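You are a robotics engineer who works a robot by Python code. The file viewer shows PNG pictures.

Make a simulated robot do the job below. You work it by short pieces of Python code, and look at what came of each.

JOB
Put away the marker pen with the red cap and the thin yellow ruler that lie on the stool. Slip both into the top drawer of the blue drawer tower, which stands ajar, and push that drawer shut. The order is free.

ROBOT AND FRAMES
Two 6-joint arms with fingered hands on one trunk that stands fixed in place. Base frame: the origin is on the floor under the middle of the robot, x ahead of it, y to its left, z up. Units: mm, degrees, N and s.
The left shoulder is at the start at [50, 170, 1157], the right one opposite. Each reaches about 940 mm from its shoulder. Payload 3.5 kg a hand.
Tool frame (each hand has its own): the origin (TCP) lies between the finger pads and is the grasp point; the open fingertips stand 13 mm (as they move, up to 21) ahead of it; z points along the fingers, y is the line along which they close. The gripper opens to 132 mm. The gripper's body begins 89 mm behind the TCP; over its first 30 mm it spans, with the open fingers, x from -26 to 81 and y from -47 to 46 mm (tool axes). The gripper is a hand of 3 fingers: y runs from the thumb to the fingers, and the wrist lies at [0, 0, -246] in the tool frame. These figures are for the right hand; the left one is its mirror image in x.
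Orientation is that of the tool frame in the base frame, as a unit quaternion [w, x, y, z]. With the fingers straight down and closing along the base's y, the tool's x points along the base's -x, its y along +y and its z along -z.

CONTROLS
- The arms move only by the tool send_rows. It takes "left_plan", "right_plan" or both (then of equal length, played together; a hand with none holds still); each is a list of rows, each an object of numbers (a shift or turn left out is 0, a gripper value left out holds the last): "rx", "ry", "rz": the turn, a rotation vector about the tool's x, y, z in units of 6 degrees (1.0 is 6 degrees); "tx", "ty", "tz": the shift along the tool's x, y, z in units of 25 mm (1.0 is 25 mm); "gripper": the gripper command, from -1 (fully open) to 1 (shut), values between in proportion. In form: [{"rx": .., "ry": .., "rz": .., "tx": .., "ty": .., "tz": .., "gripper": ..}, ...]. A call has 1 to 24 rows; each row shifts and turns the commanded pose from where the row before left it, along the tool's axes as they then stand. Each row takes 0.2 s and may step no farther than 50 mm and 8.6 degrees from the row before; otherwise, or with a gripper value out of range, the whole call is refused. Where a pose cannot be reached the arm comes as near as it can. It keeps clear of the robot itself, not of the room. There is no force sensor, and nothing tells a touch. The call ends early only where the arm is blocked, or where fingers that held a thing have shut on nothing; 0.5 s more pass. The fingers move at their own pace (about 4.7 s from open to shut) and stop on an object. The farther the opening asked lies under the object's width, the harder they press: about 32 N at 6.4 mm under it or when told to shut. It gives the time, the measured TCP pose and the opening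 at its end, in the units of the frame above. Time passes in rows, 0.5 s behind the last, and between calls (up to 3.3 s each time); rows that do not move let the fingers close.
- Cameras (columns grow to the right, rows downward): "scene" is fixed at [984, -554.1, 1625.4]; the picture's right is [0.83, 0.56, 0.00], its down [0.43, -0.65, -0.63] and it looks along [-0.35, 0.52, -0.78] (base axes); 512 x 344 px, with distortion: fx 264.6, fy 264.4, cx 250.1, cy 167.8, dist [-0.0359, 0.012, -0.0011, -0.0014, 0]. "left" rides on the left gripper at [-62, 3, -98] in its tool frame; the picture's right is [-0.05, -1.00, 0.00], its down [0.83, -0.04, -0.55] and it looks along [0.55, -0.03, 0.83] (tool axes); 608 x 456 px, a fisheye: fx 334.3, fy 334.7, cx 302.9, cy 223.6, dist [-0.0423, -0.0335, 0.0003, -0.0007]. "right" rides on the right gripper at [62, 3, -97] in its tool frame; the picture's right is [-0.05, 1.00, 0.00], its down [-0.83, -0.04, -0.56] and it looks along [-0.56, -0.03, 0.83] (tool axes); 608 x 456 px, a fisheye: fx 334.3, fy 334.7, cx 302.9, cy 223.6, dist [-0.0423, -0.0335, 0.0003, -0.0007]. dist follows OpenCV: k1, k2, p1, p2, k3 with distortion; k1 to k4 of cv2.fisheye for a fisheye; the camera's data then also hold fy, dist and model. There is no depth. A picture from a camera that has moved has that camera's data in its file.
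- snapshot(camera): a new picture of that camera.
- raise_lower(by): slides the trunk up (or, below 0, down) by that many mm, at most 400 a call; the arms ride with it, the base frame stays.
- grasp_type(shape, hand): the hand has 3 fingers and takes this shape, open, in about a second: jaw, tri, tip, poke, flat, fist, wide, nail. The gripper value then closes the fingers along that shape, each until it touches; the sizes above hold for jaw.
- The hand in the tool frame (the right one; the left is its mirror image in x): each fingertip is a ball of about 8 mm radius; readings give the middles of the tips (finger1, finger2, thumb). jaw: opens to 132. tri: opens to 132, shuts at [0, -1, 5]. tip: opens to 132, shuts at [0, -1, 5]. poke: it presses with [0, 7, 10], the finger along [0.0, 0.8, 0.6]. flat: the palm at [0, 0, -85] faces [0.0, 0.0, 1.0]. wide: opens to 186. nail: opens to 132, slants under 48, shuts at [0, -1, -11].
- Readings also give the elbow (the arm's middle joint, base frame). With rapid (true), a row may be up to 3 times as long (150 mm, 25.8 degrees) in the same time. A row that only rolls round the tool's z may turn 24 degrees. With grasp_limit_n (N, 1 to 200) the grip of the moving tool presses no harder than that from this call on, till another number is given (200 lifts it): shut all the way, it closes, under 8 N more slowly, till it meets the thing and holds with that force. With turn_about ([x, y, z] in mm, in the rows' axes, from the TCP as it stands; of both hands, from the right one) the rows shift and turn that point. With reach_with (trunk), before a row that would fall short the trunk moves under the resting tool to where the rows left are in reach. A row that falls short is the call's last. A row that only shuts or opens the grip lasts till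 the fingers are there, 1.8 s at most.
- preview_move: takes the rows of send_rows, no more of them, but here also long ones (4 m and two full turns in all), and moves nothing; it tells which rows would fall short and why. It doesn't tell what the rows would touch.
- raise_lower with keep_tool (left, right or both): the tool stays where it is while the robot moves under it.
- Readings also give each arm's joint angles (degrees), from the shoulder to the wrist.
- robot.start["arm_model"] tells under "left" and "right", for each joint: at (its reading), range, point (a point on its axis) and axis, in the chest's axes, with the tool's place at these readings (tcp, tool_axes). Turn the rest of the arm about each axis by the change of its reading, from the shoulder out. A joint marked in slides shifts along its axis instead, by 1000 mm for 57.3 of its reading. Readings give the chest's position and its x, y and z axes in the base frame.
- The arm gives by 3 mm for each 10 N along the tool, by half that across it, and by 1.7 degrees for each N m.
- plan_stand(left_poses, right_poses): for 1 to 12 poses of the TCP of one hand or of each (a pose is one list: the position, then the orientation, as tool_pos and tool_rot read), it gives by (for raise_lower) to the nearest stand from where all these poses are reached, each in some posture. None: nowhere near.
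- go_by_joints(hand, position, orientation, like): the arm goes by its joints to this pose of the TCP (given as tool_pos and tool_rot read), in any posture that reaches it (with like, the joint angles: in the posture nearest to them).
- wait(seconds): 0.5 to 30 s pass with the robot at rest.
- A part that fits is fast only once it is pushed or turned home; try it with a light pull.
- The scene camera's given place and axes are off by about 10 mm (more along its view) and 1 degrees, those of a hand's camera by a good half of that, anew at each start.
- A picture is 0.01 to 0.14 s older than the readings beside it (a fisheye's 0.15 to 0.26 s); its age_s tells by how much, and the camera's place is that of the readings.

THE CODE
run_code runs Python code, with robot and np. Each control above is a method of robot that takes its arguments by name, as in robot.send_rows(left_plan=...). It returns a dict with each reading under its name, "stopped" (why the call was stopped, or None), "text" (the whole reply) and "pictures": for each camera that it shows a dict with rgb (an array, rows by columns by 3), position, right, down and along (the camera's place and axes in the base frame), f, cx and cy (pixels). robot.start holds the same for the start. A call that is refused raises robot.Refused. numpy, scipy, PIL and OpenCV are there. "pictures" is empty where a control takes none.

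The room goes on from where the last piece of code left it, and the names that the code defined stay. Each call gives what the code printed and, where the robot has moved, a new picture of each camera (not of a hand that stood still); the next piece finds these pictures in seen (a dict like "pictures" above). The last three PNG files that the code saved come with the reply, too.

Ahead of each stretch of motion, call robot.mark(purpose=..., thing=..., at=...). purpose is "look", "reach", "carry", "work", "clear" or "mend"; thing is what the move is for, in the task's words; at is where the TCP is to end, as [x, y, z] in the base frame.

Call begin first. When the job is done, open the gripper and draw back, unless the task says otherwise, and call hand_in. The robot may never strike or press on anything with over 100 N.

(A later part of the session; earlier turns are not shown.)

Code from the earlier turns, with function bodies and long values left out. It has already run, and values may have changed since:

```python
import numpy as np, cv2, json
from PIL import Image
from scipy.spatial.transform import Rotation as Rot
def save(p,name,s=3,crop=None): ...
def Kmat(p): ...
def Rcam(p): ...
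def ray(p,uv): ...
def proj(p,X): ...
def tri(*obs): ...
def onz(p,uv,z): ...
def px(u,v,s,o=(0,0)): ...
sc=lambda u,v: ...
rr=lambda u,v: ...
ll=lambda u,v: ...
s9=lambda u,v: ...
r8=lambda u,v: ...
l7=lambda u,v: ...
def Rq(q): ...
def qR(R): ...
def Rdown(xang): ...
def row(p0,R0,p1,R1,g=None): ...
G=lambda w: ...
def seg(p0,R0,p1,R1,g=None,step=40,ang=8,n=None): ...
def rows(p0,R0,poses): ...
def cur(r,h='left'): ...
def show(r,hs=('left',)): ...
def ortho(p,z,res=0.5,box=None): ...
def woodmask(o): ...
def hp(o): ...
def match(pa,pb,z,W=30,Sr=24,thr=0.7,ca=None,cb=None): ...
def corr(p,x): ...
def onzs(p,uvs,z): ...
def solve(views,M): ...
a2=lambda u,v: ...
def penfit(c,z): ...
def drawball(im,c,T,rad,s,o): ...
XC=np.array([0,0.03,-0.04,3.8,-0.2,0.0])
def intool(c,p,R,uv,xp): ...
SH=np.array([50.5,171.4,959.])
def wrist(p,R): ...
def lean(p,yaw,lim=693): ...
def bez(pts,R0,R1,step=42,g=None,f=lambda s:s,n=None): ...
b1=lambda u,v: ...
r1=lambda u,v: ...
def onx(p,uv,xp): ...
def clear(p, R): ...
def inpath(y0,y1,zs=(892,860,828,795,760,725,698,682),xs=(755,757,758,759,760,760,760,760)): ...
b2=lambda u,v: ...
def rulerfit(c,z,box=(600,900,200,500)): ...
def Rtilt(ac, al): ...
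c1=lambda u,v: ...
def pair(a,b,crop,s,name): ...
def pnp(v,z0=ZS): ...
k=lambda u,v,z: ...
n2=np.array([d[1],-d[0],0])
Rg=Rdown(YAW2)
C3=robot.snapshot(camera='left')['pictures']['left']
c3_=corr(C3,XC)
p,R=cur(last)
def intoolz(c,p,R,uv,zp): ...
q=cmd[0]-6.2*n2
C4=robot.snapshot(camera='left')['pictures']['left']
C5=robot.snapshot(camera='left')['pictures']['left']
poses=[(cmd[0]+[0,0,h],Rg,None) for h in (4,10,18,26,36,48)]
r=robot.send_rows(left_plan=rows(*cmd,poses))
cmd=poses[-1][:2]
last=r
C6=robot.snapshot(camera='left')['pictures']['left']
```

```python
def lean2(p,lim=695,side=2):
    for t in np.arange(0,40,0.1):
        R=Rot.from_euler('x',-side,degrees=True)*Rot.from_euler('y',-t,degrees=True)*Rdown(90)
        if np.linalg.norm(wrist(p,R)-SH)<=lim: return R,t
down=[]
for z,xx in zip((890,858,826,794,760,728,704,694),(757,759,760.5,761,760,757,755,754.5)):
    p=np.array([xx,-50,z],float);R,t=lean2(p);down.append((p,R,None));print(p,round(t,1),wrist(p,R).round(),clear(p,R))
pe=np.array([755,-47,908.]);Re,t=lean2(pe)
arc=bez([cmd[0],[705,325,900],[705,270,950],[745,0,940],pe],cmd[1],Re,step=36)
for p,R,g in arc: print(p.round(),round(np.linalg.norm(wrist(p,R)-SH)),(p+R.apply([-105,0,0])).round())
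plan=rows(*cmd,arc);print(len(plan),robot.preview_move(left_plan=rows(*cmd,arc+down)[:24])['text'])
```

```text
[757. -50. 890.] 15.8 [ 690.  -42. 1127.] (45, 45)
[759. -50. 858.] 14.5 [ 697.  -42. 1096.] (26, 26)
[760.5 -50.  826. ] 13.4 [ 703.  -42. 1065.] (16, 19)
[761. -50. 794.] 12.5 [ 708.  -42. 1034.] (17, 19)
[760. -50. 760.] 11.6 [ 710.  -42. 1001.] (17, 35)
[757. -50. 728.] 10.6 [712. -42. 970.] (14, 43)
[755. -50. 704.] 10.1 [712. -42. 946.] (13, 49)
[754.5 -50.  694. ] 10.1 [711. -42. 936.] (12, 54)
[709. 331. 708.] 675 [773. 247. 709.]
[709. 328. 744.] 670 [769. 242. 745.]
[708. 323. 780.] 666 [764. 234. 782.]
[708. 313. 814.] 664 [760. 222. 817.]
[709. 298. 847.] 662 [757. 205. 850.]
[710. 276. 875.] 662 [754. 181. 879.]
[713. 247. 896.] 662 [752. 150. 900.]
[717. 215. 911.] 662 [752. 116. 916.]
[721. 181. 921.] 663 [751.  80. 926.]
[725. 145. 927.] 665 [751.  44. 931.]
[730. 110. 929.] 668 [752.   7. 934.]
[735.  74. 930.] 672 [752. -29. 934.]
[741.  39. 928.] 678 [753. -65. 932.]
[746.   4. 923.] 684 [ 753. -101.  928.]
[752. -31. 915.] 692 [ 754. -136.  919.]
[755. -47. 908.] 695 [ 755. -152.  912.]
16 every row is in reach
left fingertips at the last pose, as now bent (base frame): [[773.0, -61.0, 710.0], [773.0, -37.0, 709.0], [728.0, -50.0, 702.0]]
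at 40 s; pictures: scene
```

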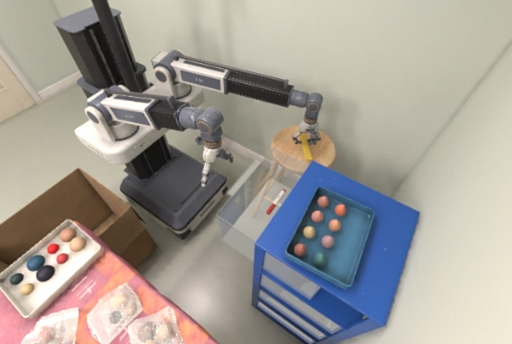

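```python
def yellow(p):
    h=cv2.cvtColor(p['rgb'],cv2.COLOR_RGB2HSV);return (h[...,0]>19)&(h[...,0]<34)&(h[...,1]>135)&(h[...,2]>70)
r=robot.send_rows(left_plan=plan); show(r); cmd=arc[-1][:2]; last=r
D1=robot.snapshot(camera='left')['pictures']['left'];a,b=yellow(C6),yellow(D1);iou=(a&b).sum()/(a|b).sum();print(iou)
if iou>0.85 and r['stopped'] is None:
    r=robot.send_rows(left_plan=rows(*cmd,down)); show(r); cmd=down[-1][:2]; last=r
    save(robot.snapshot(camera='right')['pictures']['right'],'r1.png',4,(230,200,608,456))
    save(robot.snapshot(camera='scene')['pictures']['scene'],'s.png',7,(190,110,350,270))
```

```text
t 43.2 stopped None chest [1.9, 0.0, 958.8]
left [754.2 -45.9 908.8] x [-0.004  0.999 -0.033] z [ 0.273 -0.031 -0.961] w 27.2 [[-12.1, 20.4, -11.0], [12.0, 20.6, -11.7], [-0.5, -23.9, -11.8]] [-18.2, 105.7, 0.0, 15.8, -3.2, -89.9, 18.2]
0.8418426517787307
at 43 s; pictures: scene, left
```

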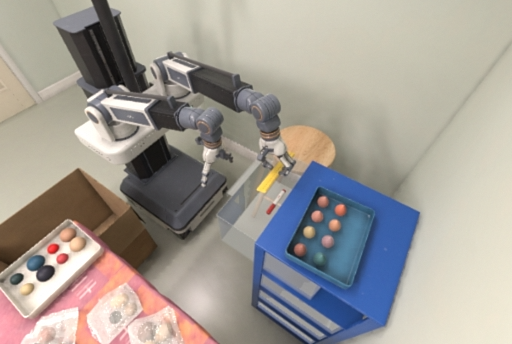

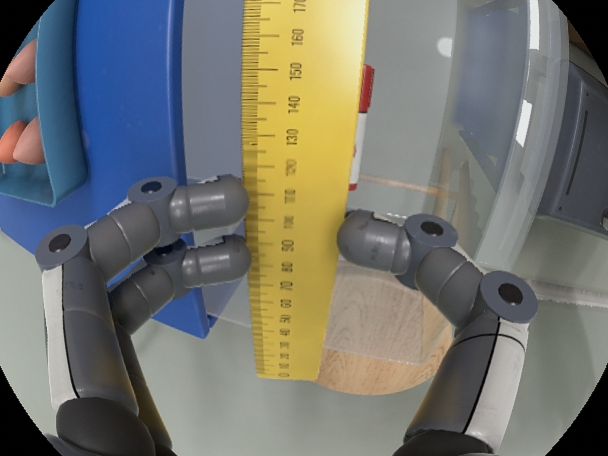

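```python
p=np.array([754.5,-50,686.]);dn=down[:-1]+[(np.array([754.5,-50,691.]),down[-1][1],None),(p,lean2(p)[0],None)]
r=robot.send_rows(left_plan=rows(*cmd,dn)); show(r); cmd=dn[-1][:2]; last=r
save(robot.snapshot(camera='right')['pictures']['right'],'r1.png',4,(230,200,608,456))
save(robot.snapshot(camera='scene')['pictures']['scene'],'s.png',7,(190,110,350,270))
```

```text
t 45.6 stopped None chest [2.0, 0.0, 958.8]
left [754.3 -48.7 687.8] x [-0.003  0.999 -0.033] z [ 0.179 -0.032 -0.983] w 27.2 [[-12.1, 20.4, -11.0], [12.0, 20.6, -11.7], [-0.5, -23.9, -11.8]] [-17.7, 87.7, 0.0, 15.6, -1.3, -77.4, 18.2]
at 46 s; pictures: scene, left, r1.png, s.png
```

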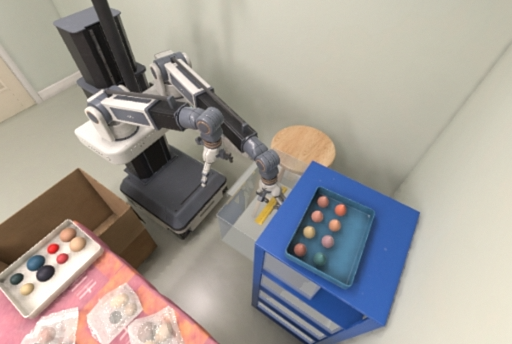

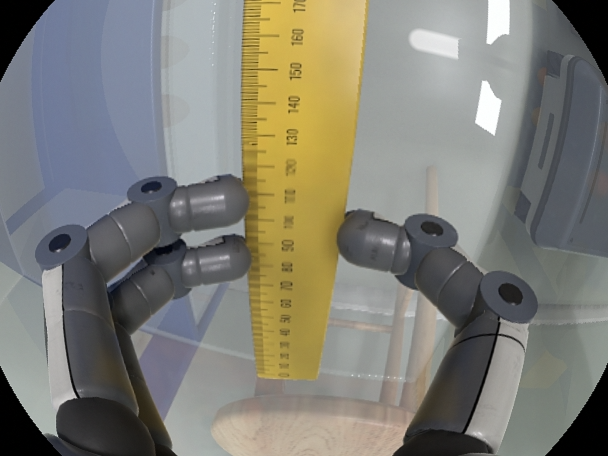

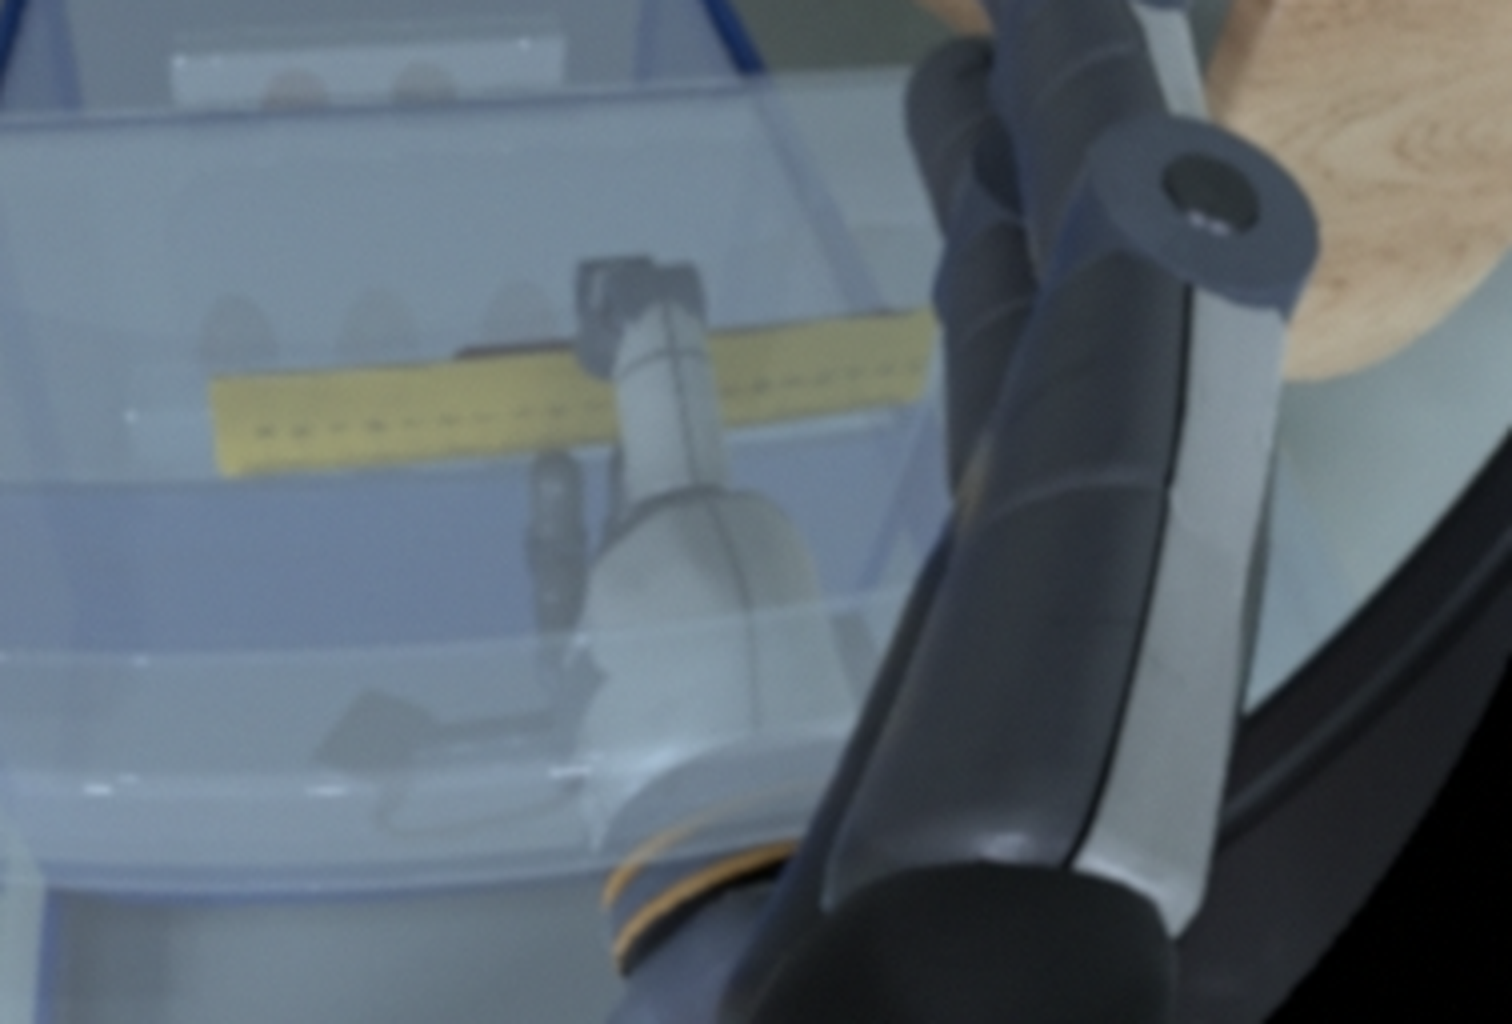

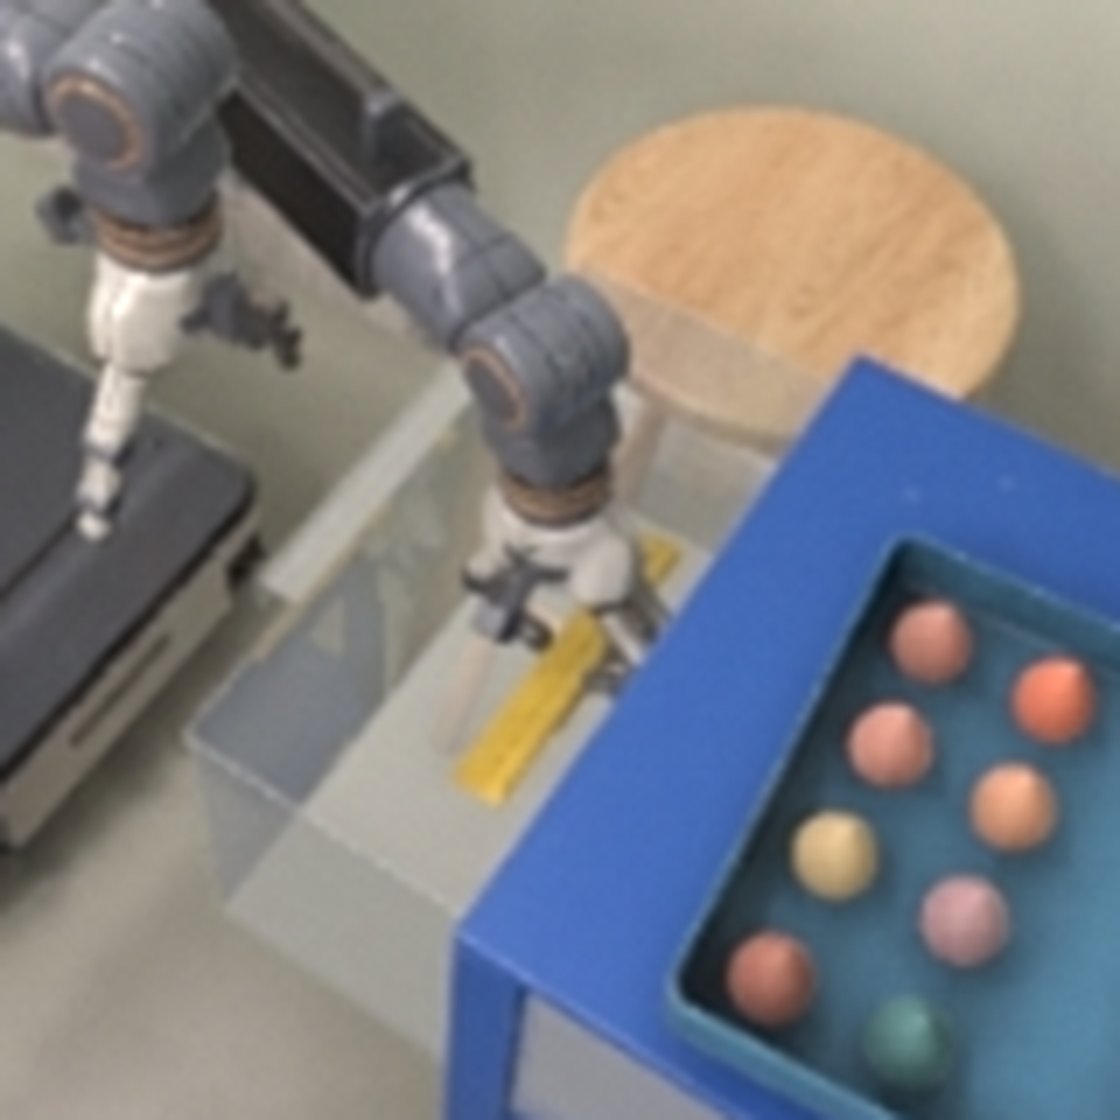

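```python
p=np.array([755.5,-50,681.]);dn=[(p,lean2(p)[0],None)]
r=robot.send_rows(left_plan=rows(*cmd,dn)); cmd=dn[-1][:2]
robot.mark(purpose='clear',thing='thin yellow ruler',at=[620,260,950])
r=robot.send_rows(left_plan=[{'gripper':G(38)}]); show(r); last=r
save(robot.snapshot(camera='right')['pictures']['right'],'r1.png',4,(230,200,608,456))
```

```text
t 47.2 stopped None chest [2.0, 0.0, 958.8]
left [755.3 -49.2 682.4] x [-0.003  0.999 -0.033] z [ 0.179 -0.032 -0.983] w 37.0 [[-11.7, 26.9, -10.7], [12.3, 26.5, -11.0], [0.2, -27.6, -12.4]] [-17.8, 87.3, 0.0, 15.7, -1.4, -76.9, 18.2]
at 47 s; pictures: scene, left, r1.png
```

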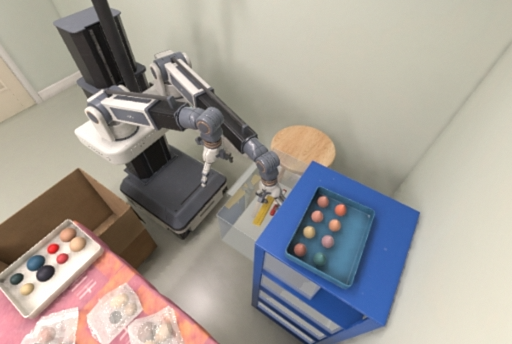

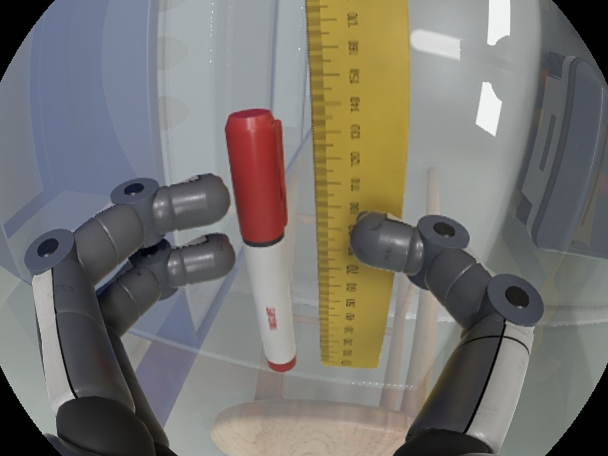

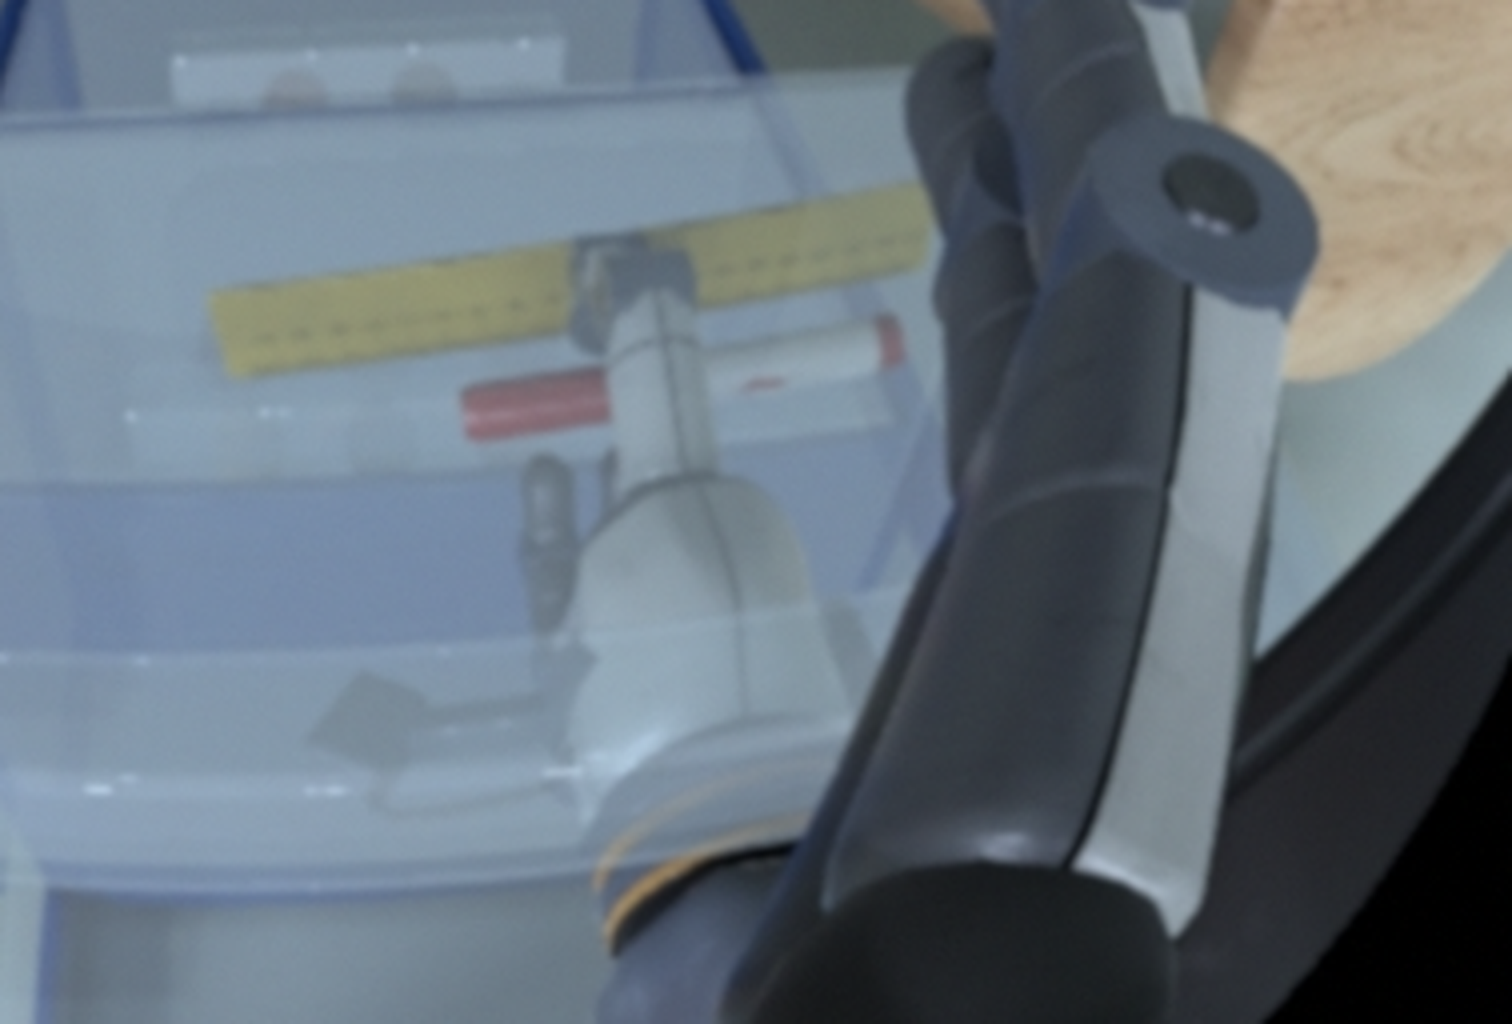

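```python
print('lower handle',onz(*b2(545,80),647).round(1),'lower front',onz(*b2(415,80),650).round(1))
outp=[]
for z,xx in zip((698,735,775,815,855,890),(756,758.5,761,761.5,759.5,756)):
    p=np.array([xx,-50,z],float);R,t=lean2(p);outp.append((p,R,None));print(p,clear(p,R))
park=np.array([640,230,955.])
arc=bez([outp[-1][0],[748,-45,950],[715,40,955],park],outp[-1][1],Rdown(100),step=46)
arc=[(p,R,-1 if i>=2 else None) for i,(p,R,g) in enumerate(arc)]
planL=rows(*cmd,outp+arc);print(len(planL),robot.preview_move(left_plan=planL)['text'])
pR,RR=cur(last,'right');print(pR)
Rpush=Rot.from_euler('y',-39,degrees=True)*Rdown(180);pre=np.array([628,-100,745.])
SHR=np.array([50.5,-169.5,959])
ap=bez([pR,[575,-110,750],pre],RR,Rpush,n=7)
for p,R,g in ap: print(p.round(),round(np.linalg.norm(wrist(p,R)-SHR)))
```

```text
lower handle [800.9 -78.  647. ] lower front [825.5 -80.6 650. ]
[756. -50. 698.] (13, 52)
[758.5 -50.  735. ] (16, 41)
[761. -50. 775.] (17, 28)
[761.5 -50.  815. ] (17, 17)
[759.5 -50.  855. ] (24, 25)
[756. -50. 890.] (45, 46)
15 every row is in reach
left fingertips at the last pose, as now bent (base frame): [[668.0, 223.0, 967.0], [664.0, 246.0, 967.0], [612.0, 225.0, 968.0]]
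[ 544.4 -124.7  841.6]
[ 548. -123.  831.] 500
[ 557. -119.  810.] 477
[ 567. -115.  790.] 456
[ 580. -111.  772.] 441
[ 597. -107.  757.] 431
[ 617. -102.  747.] 428
[ 628. -100.  745.] 429
at 47 s; pictures: scene
```

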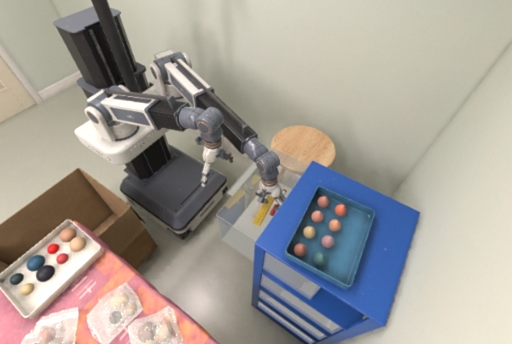

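```python
planR=[{'gripper':G(14)} for i in range(8)]+rows(pR,RR,ap)
pv=robot.preview_move(left_plan=planL,right_plan=planR)['text'];print(pv);assert pv.startswith('every')
robot.mark(purpose='clear',thing='thin yellow ruler',at=[756,-50,890])
r=robot.send_rows(left_plan=planL[:7],right_plan=planR[:7]); show(r,('left','right'))
assert r['stopped'] is None
robot.mark(purpose='reach',thing='top drawer of the blue drawer tower',at=[628,-100,745])
r=robot.send_rows(left_plan=planL[7:]+[{}],right_plan=planR[7:]+[{}],grasp_limit_n=200); show(r,('left','right')); last=r; cmdR=ap[-1][:2]
E1=robot.snapshot(camera='right')['pictures']['right'];save(E1,'r1.png',2.5)
save(robot.snapshot(camera='scene')['pictures']['scene'],'s.png',7,(190,110,350,270))
```

```text
every row is in reach
left fingertips at the last pose, as now bent (base frame): [[668.0, 223.0, 967.0], [664.0, 246.0, 967.0], [612.0, 225.0, 968.0]]
right fingertips at the last pose, as now bent (base frame): [[621.0, -26.0, 735.0], [640.0, -26.0, 750.0], [630.0, -175.0, 743.0]]
t 50.1 stopped None chest [1.9, 0.0, 958.8]
left [750.4 -43.3 910.3] x [-0.007  0.999 -0.034] z [ 0.254 -0.031 -0.967] w 36.9 [[-11.7, 26.9, -10.7], [12.3, 26.5, -11.0], [0.2, -27.6, -12.4]] [-17.9, 105.9, 0.0, 15.8, -2.7, -91.3, 18.1]
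right [ 543.3 -124.7  843.2] x [-1.    -0.002  0.002] z [-0.002 -0.002 -1.   ] w 13.1 [[12.2, 15.1, 5.7], [-12.5, 15.5, 6.0], [-0.3, -15.8, 4.2]] [-5.2, 104.9, 0.0, 5.3, 0.0, -104.9, -84.8]
t 52.3 stopped None chest [1.8, 0.3, 958.8]
left [641.1 229.1 956.1] x [-0.168  0.986  0.001] z [ 0.001  0.002 -1.   ] w 131.7 [[-12.3, 74.1, 5.4], [12.2, 74.1, 5.1], [0.4, -75.2, 4.2]] [5.7, 112.5, 0.0, 12.7, -0.1, -112.5, 4.0]
right [626.1 -99.5 746.3] x [-0.779  0.    -0.626] z [ 0.626  0.    -0.779] w 13.1 [[12.2, 15.1, 5.7], [-12.5, 15.5, 6.0], [-0.3, -15.8, 4.2]] [-9.6, 87.3, 0.0, 0.4, -8.0, -49.0, -77.2]
at 52 s; pictures: scene, right, left, r1.png, s.png
```

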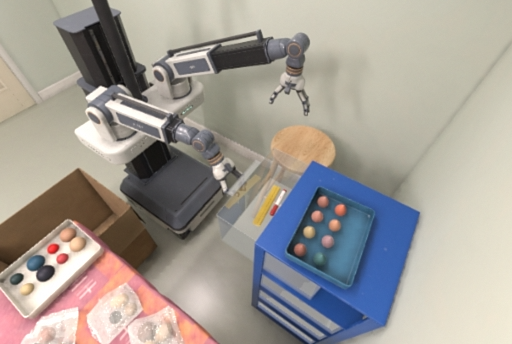

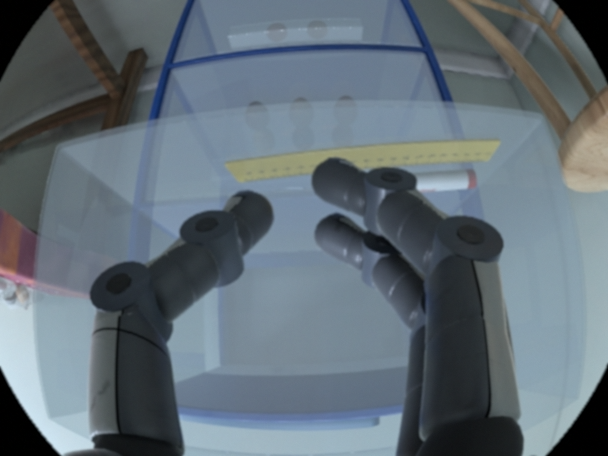

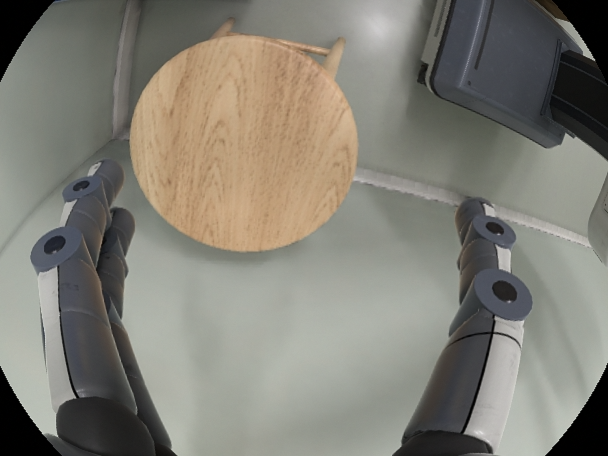

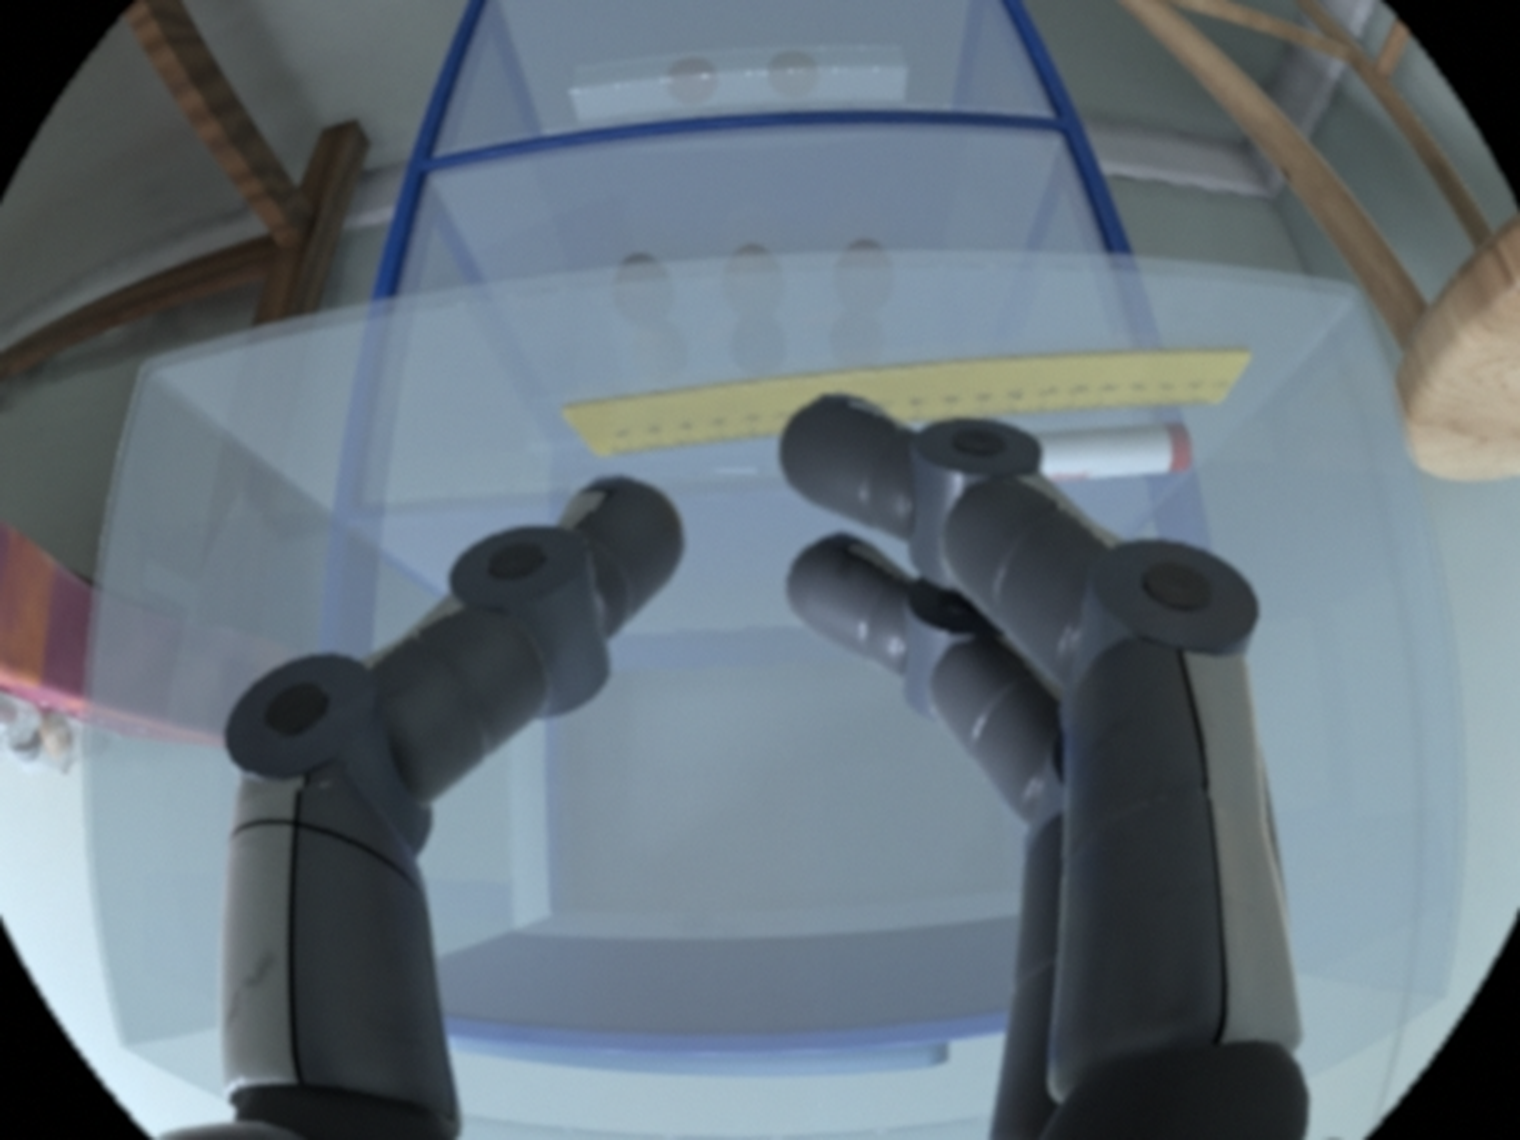

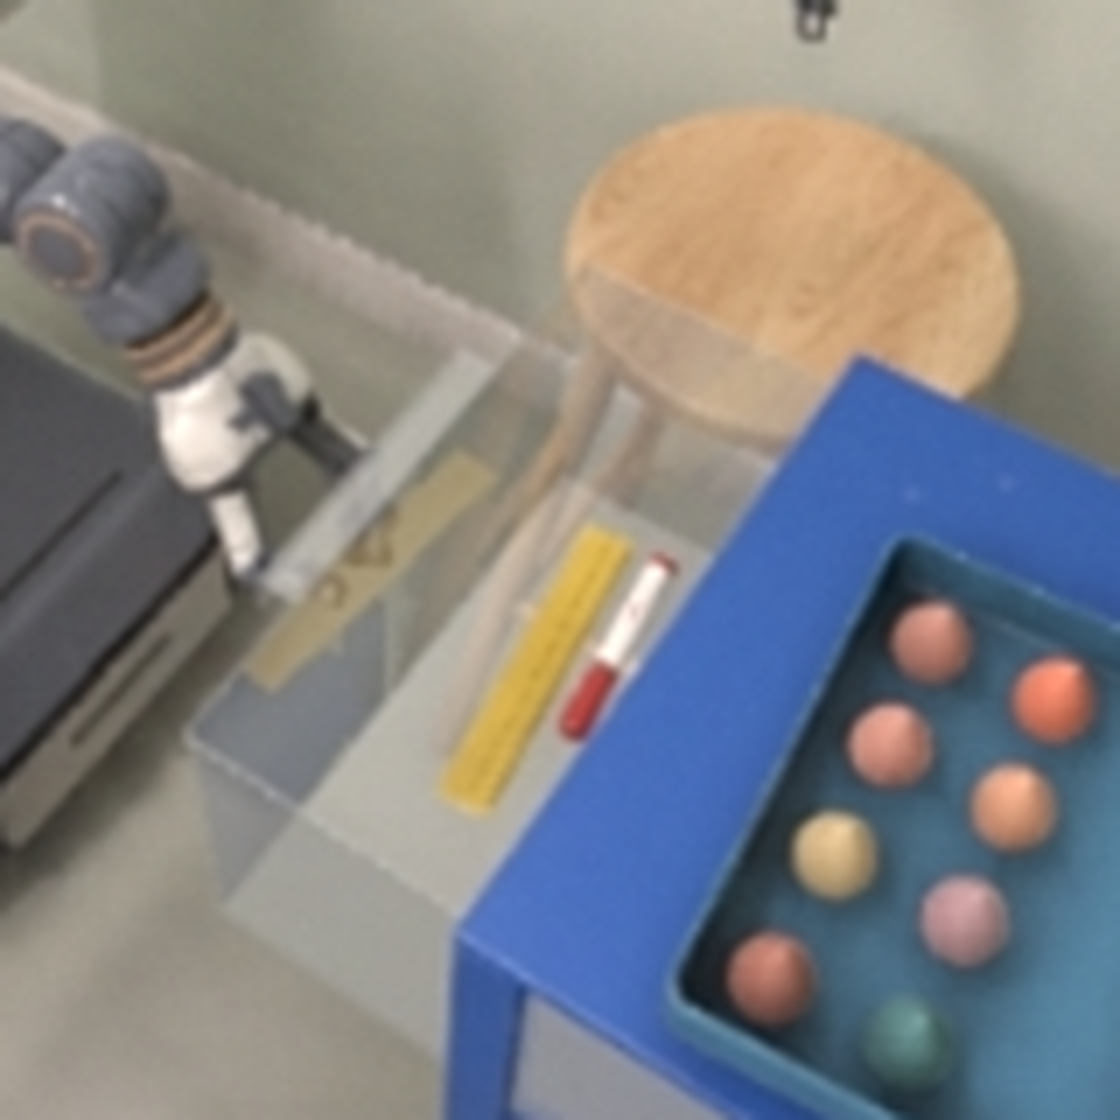

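```python
robot.mark(purpose='work',thing='top drawer of the blue drawer tower',at=[804,-100,745])
poses=[(np.array([xx,-100,745.]),Rpush,None) for xx in (636,643,650,660,674,690,706,722,738,754,768,780,789,795,798,798)]
plan=rows(*cmdR,poses);pv=robot.preview_move(right_plan=plan)['text'];assert pv.startswith('every'),pv
r=robot.send_rows(right_plan=plan); show(r,('right',)); last=r; cmdR=poses[-1][:2]
E2=robot.snapshot(camera='right')['pictures']['right'];save(E2,'r1.png',2.5)
S4=robot.snapshot(camera='scene')['pictures']['scene'];save(S4,'s.png',6,(200,120,440,344))
```

```text
t 55.7 stopped None chest [1.8, 0.4, 958.8]
right [796.7 -99.8 745.9] x [-0.779  0.    -0.626] z [ 0.626  0.    -0.779] w 13.7 [[12.2, 15.1, 5.7], [-12.2, 15.1, 5.2], [-0.3, -15.8, 4.2]] [-6.7, 88.1, 0.0, 10.1, -5.5, -49.4, -81.2]
at 56 s; pictures: scene, right, r1.png, s.png
```

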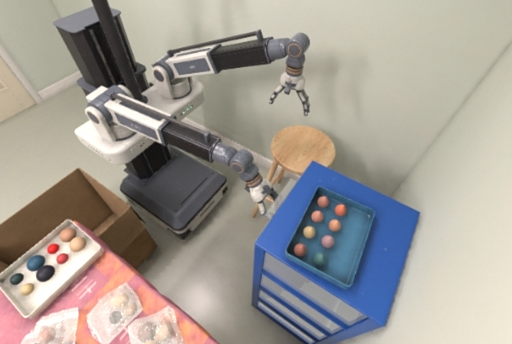

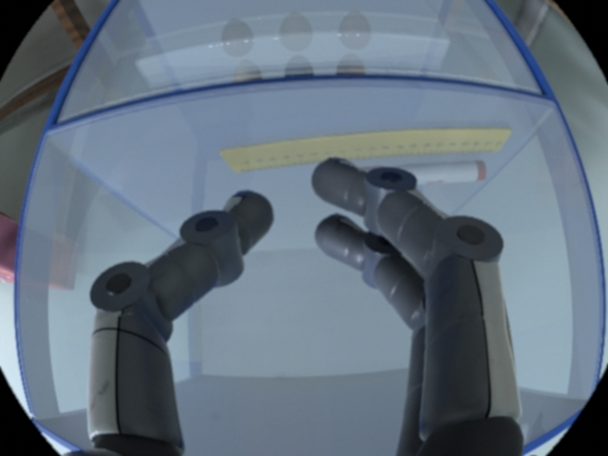

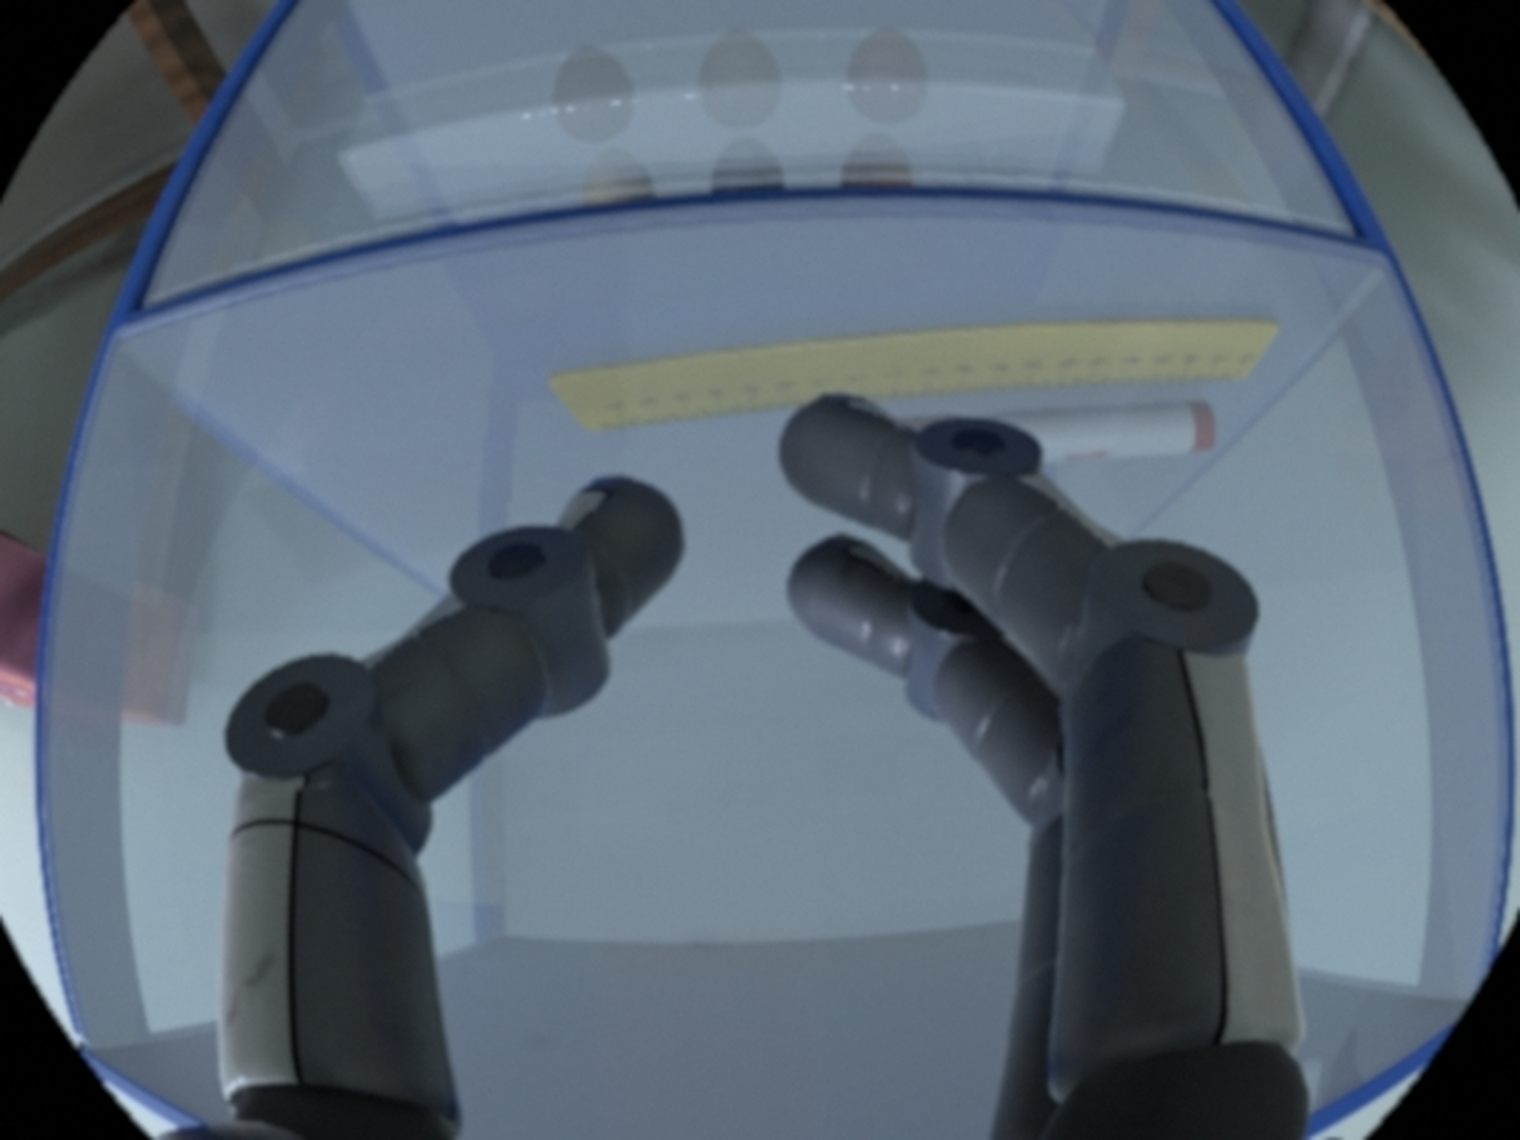

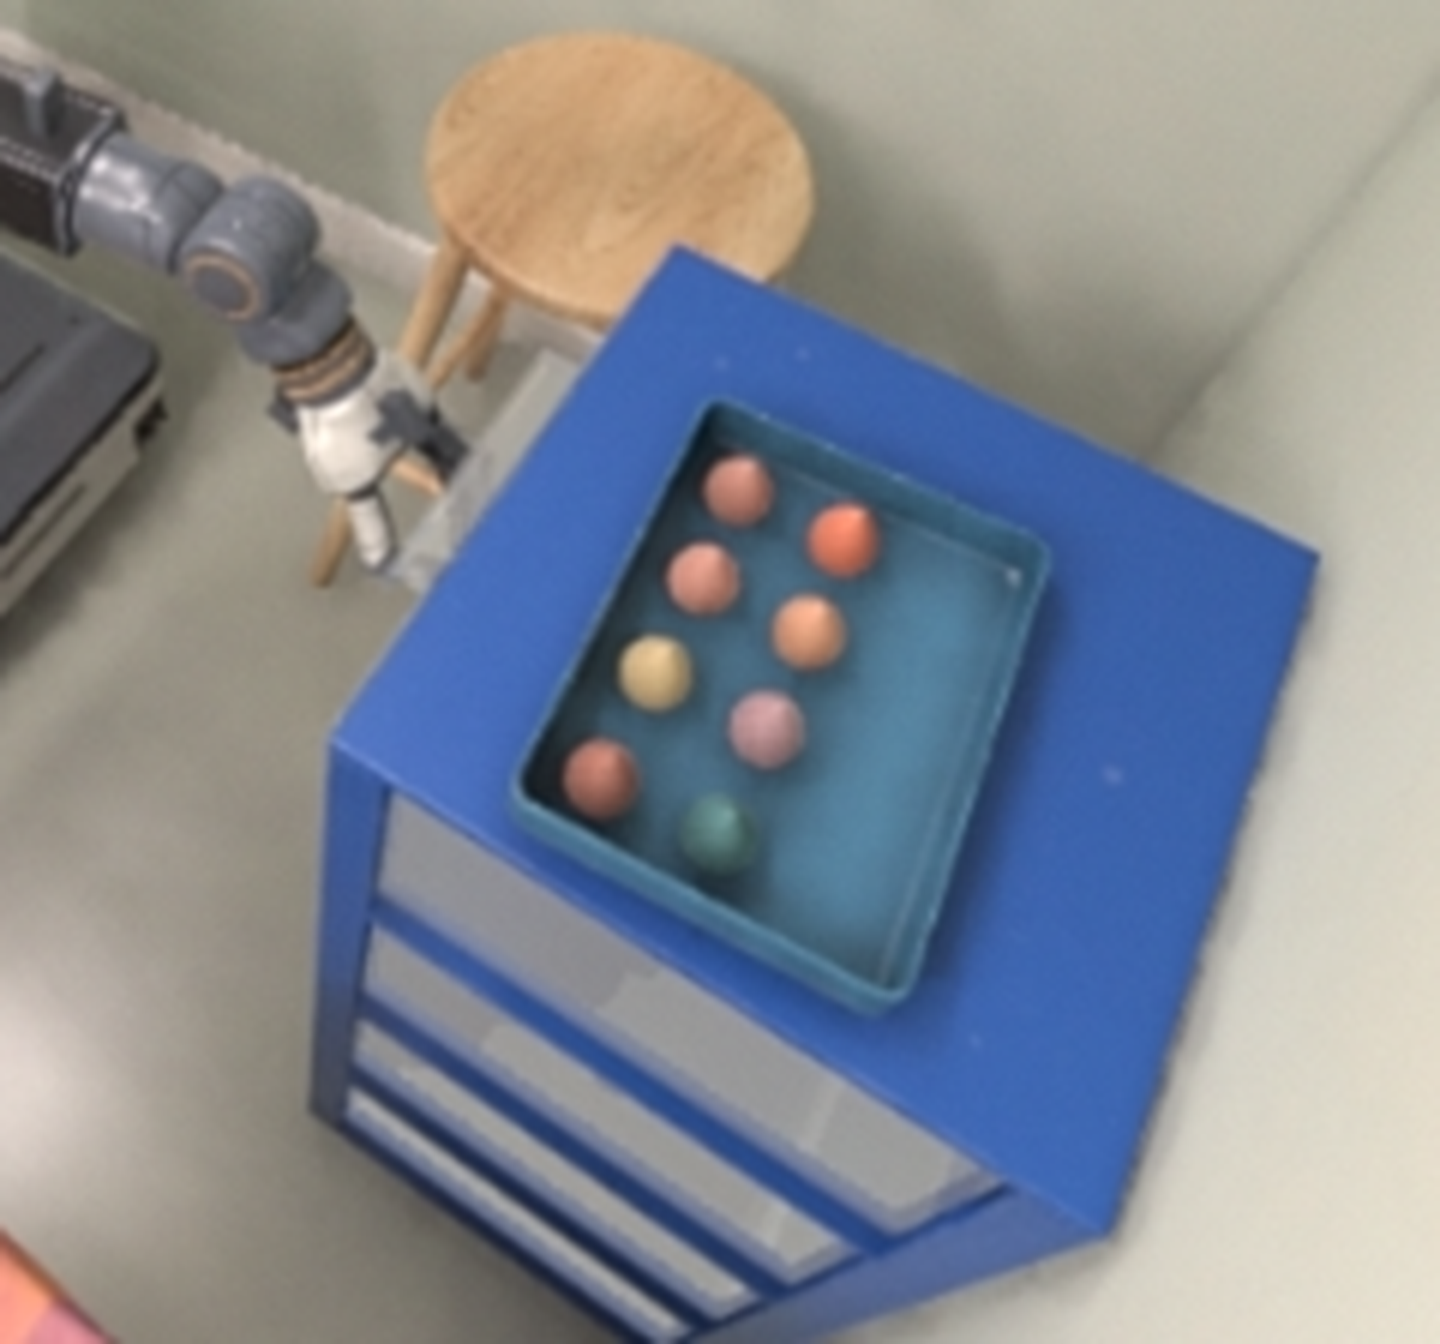

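```python
poses=[(np.array([xx,-100,745.]),Rpush,None) for xx in (801.5,804.5,807,807)]
r=robot.send_rows(right_plan=rows(*cmdR,poses)); show(r,('right',)); last=r; cmdR=poses[-1][:2]
E3=robot.snapshot(camera='right')['pictures']['right'];save(E3,'r1.png',2.5)
S5=robot.snapshot(camera='scene')['pictures']['scene'];pair(S4,S5,(245,155,430,344),3,'d1.png')
f=lambda p,c:cv2.resize(p['rgb'][c[1]:c[3],c[0]:c[2]],None,fx=8,fy=8,interpolation=cv2.INTER_CUBIC)
Image.fromarray(np.vstack([np.hstack([f(p,(25,90,115,160)),f(p,(490,60,580,130))]) for p in (E2,E3)])).save('d2.png')
```

```text
t 56.6 stopped None chest [1.8, 0.3, 958.7]
right [803.9 -98.8 745. ] x [-0.779 -0.001 -0.626] z [ 0.626  0.003 -0.779] w 12.9 [[12.2, 15.1, 5.7], [-12.2, 15.1, 5.2], [-0.3, -15.8, 4.2]] [-6.7, 88.1, 0.0, 10.5, -5.5, -49.6, -81.3]
at 57 s; pictures: scene, right, r1.png, d1.png, d2.png
```

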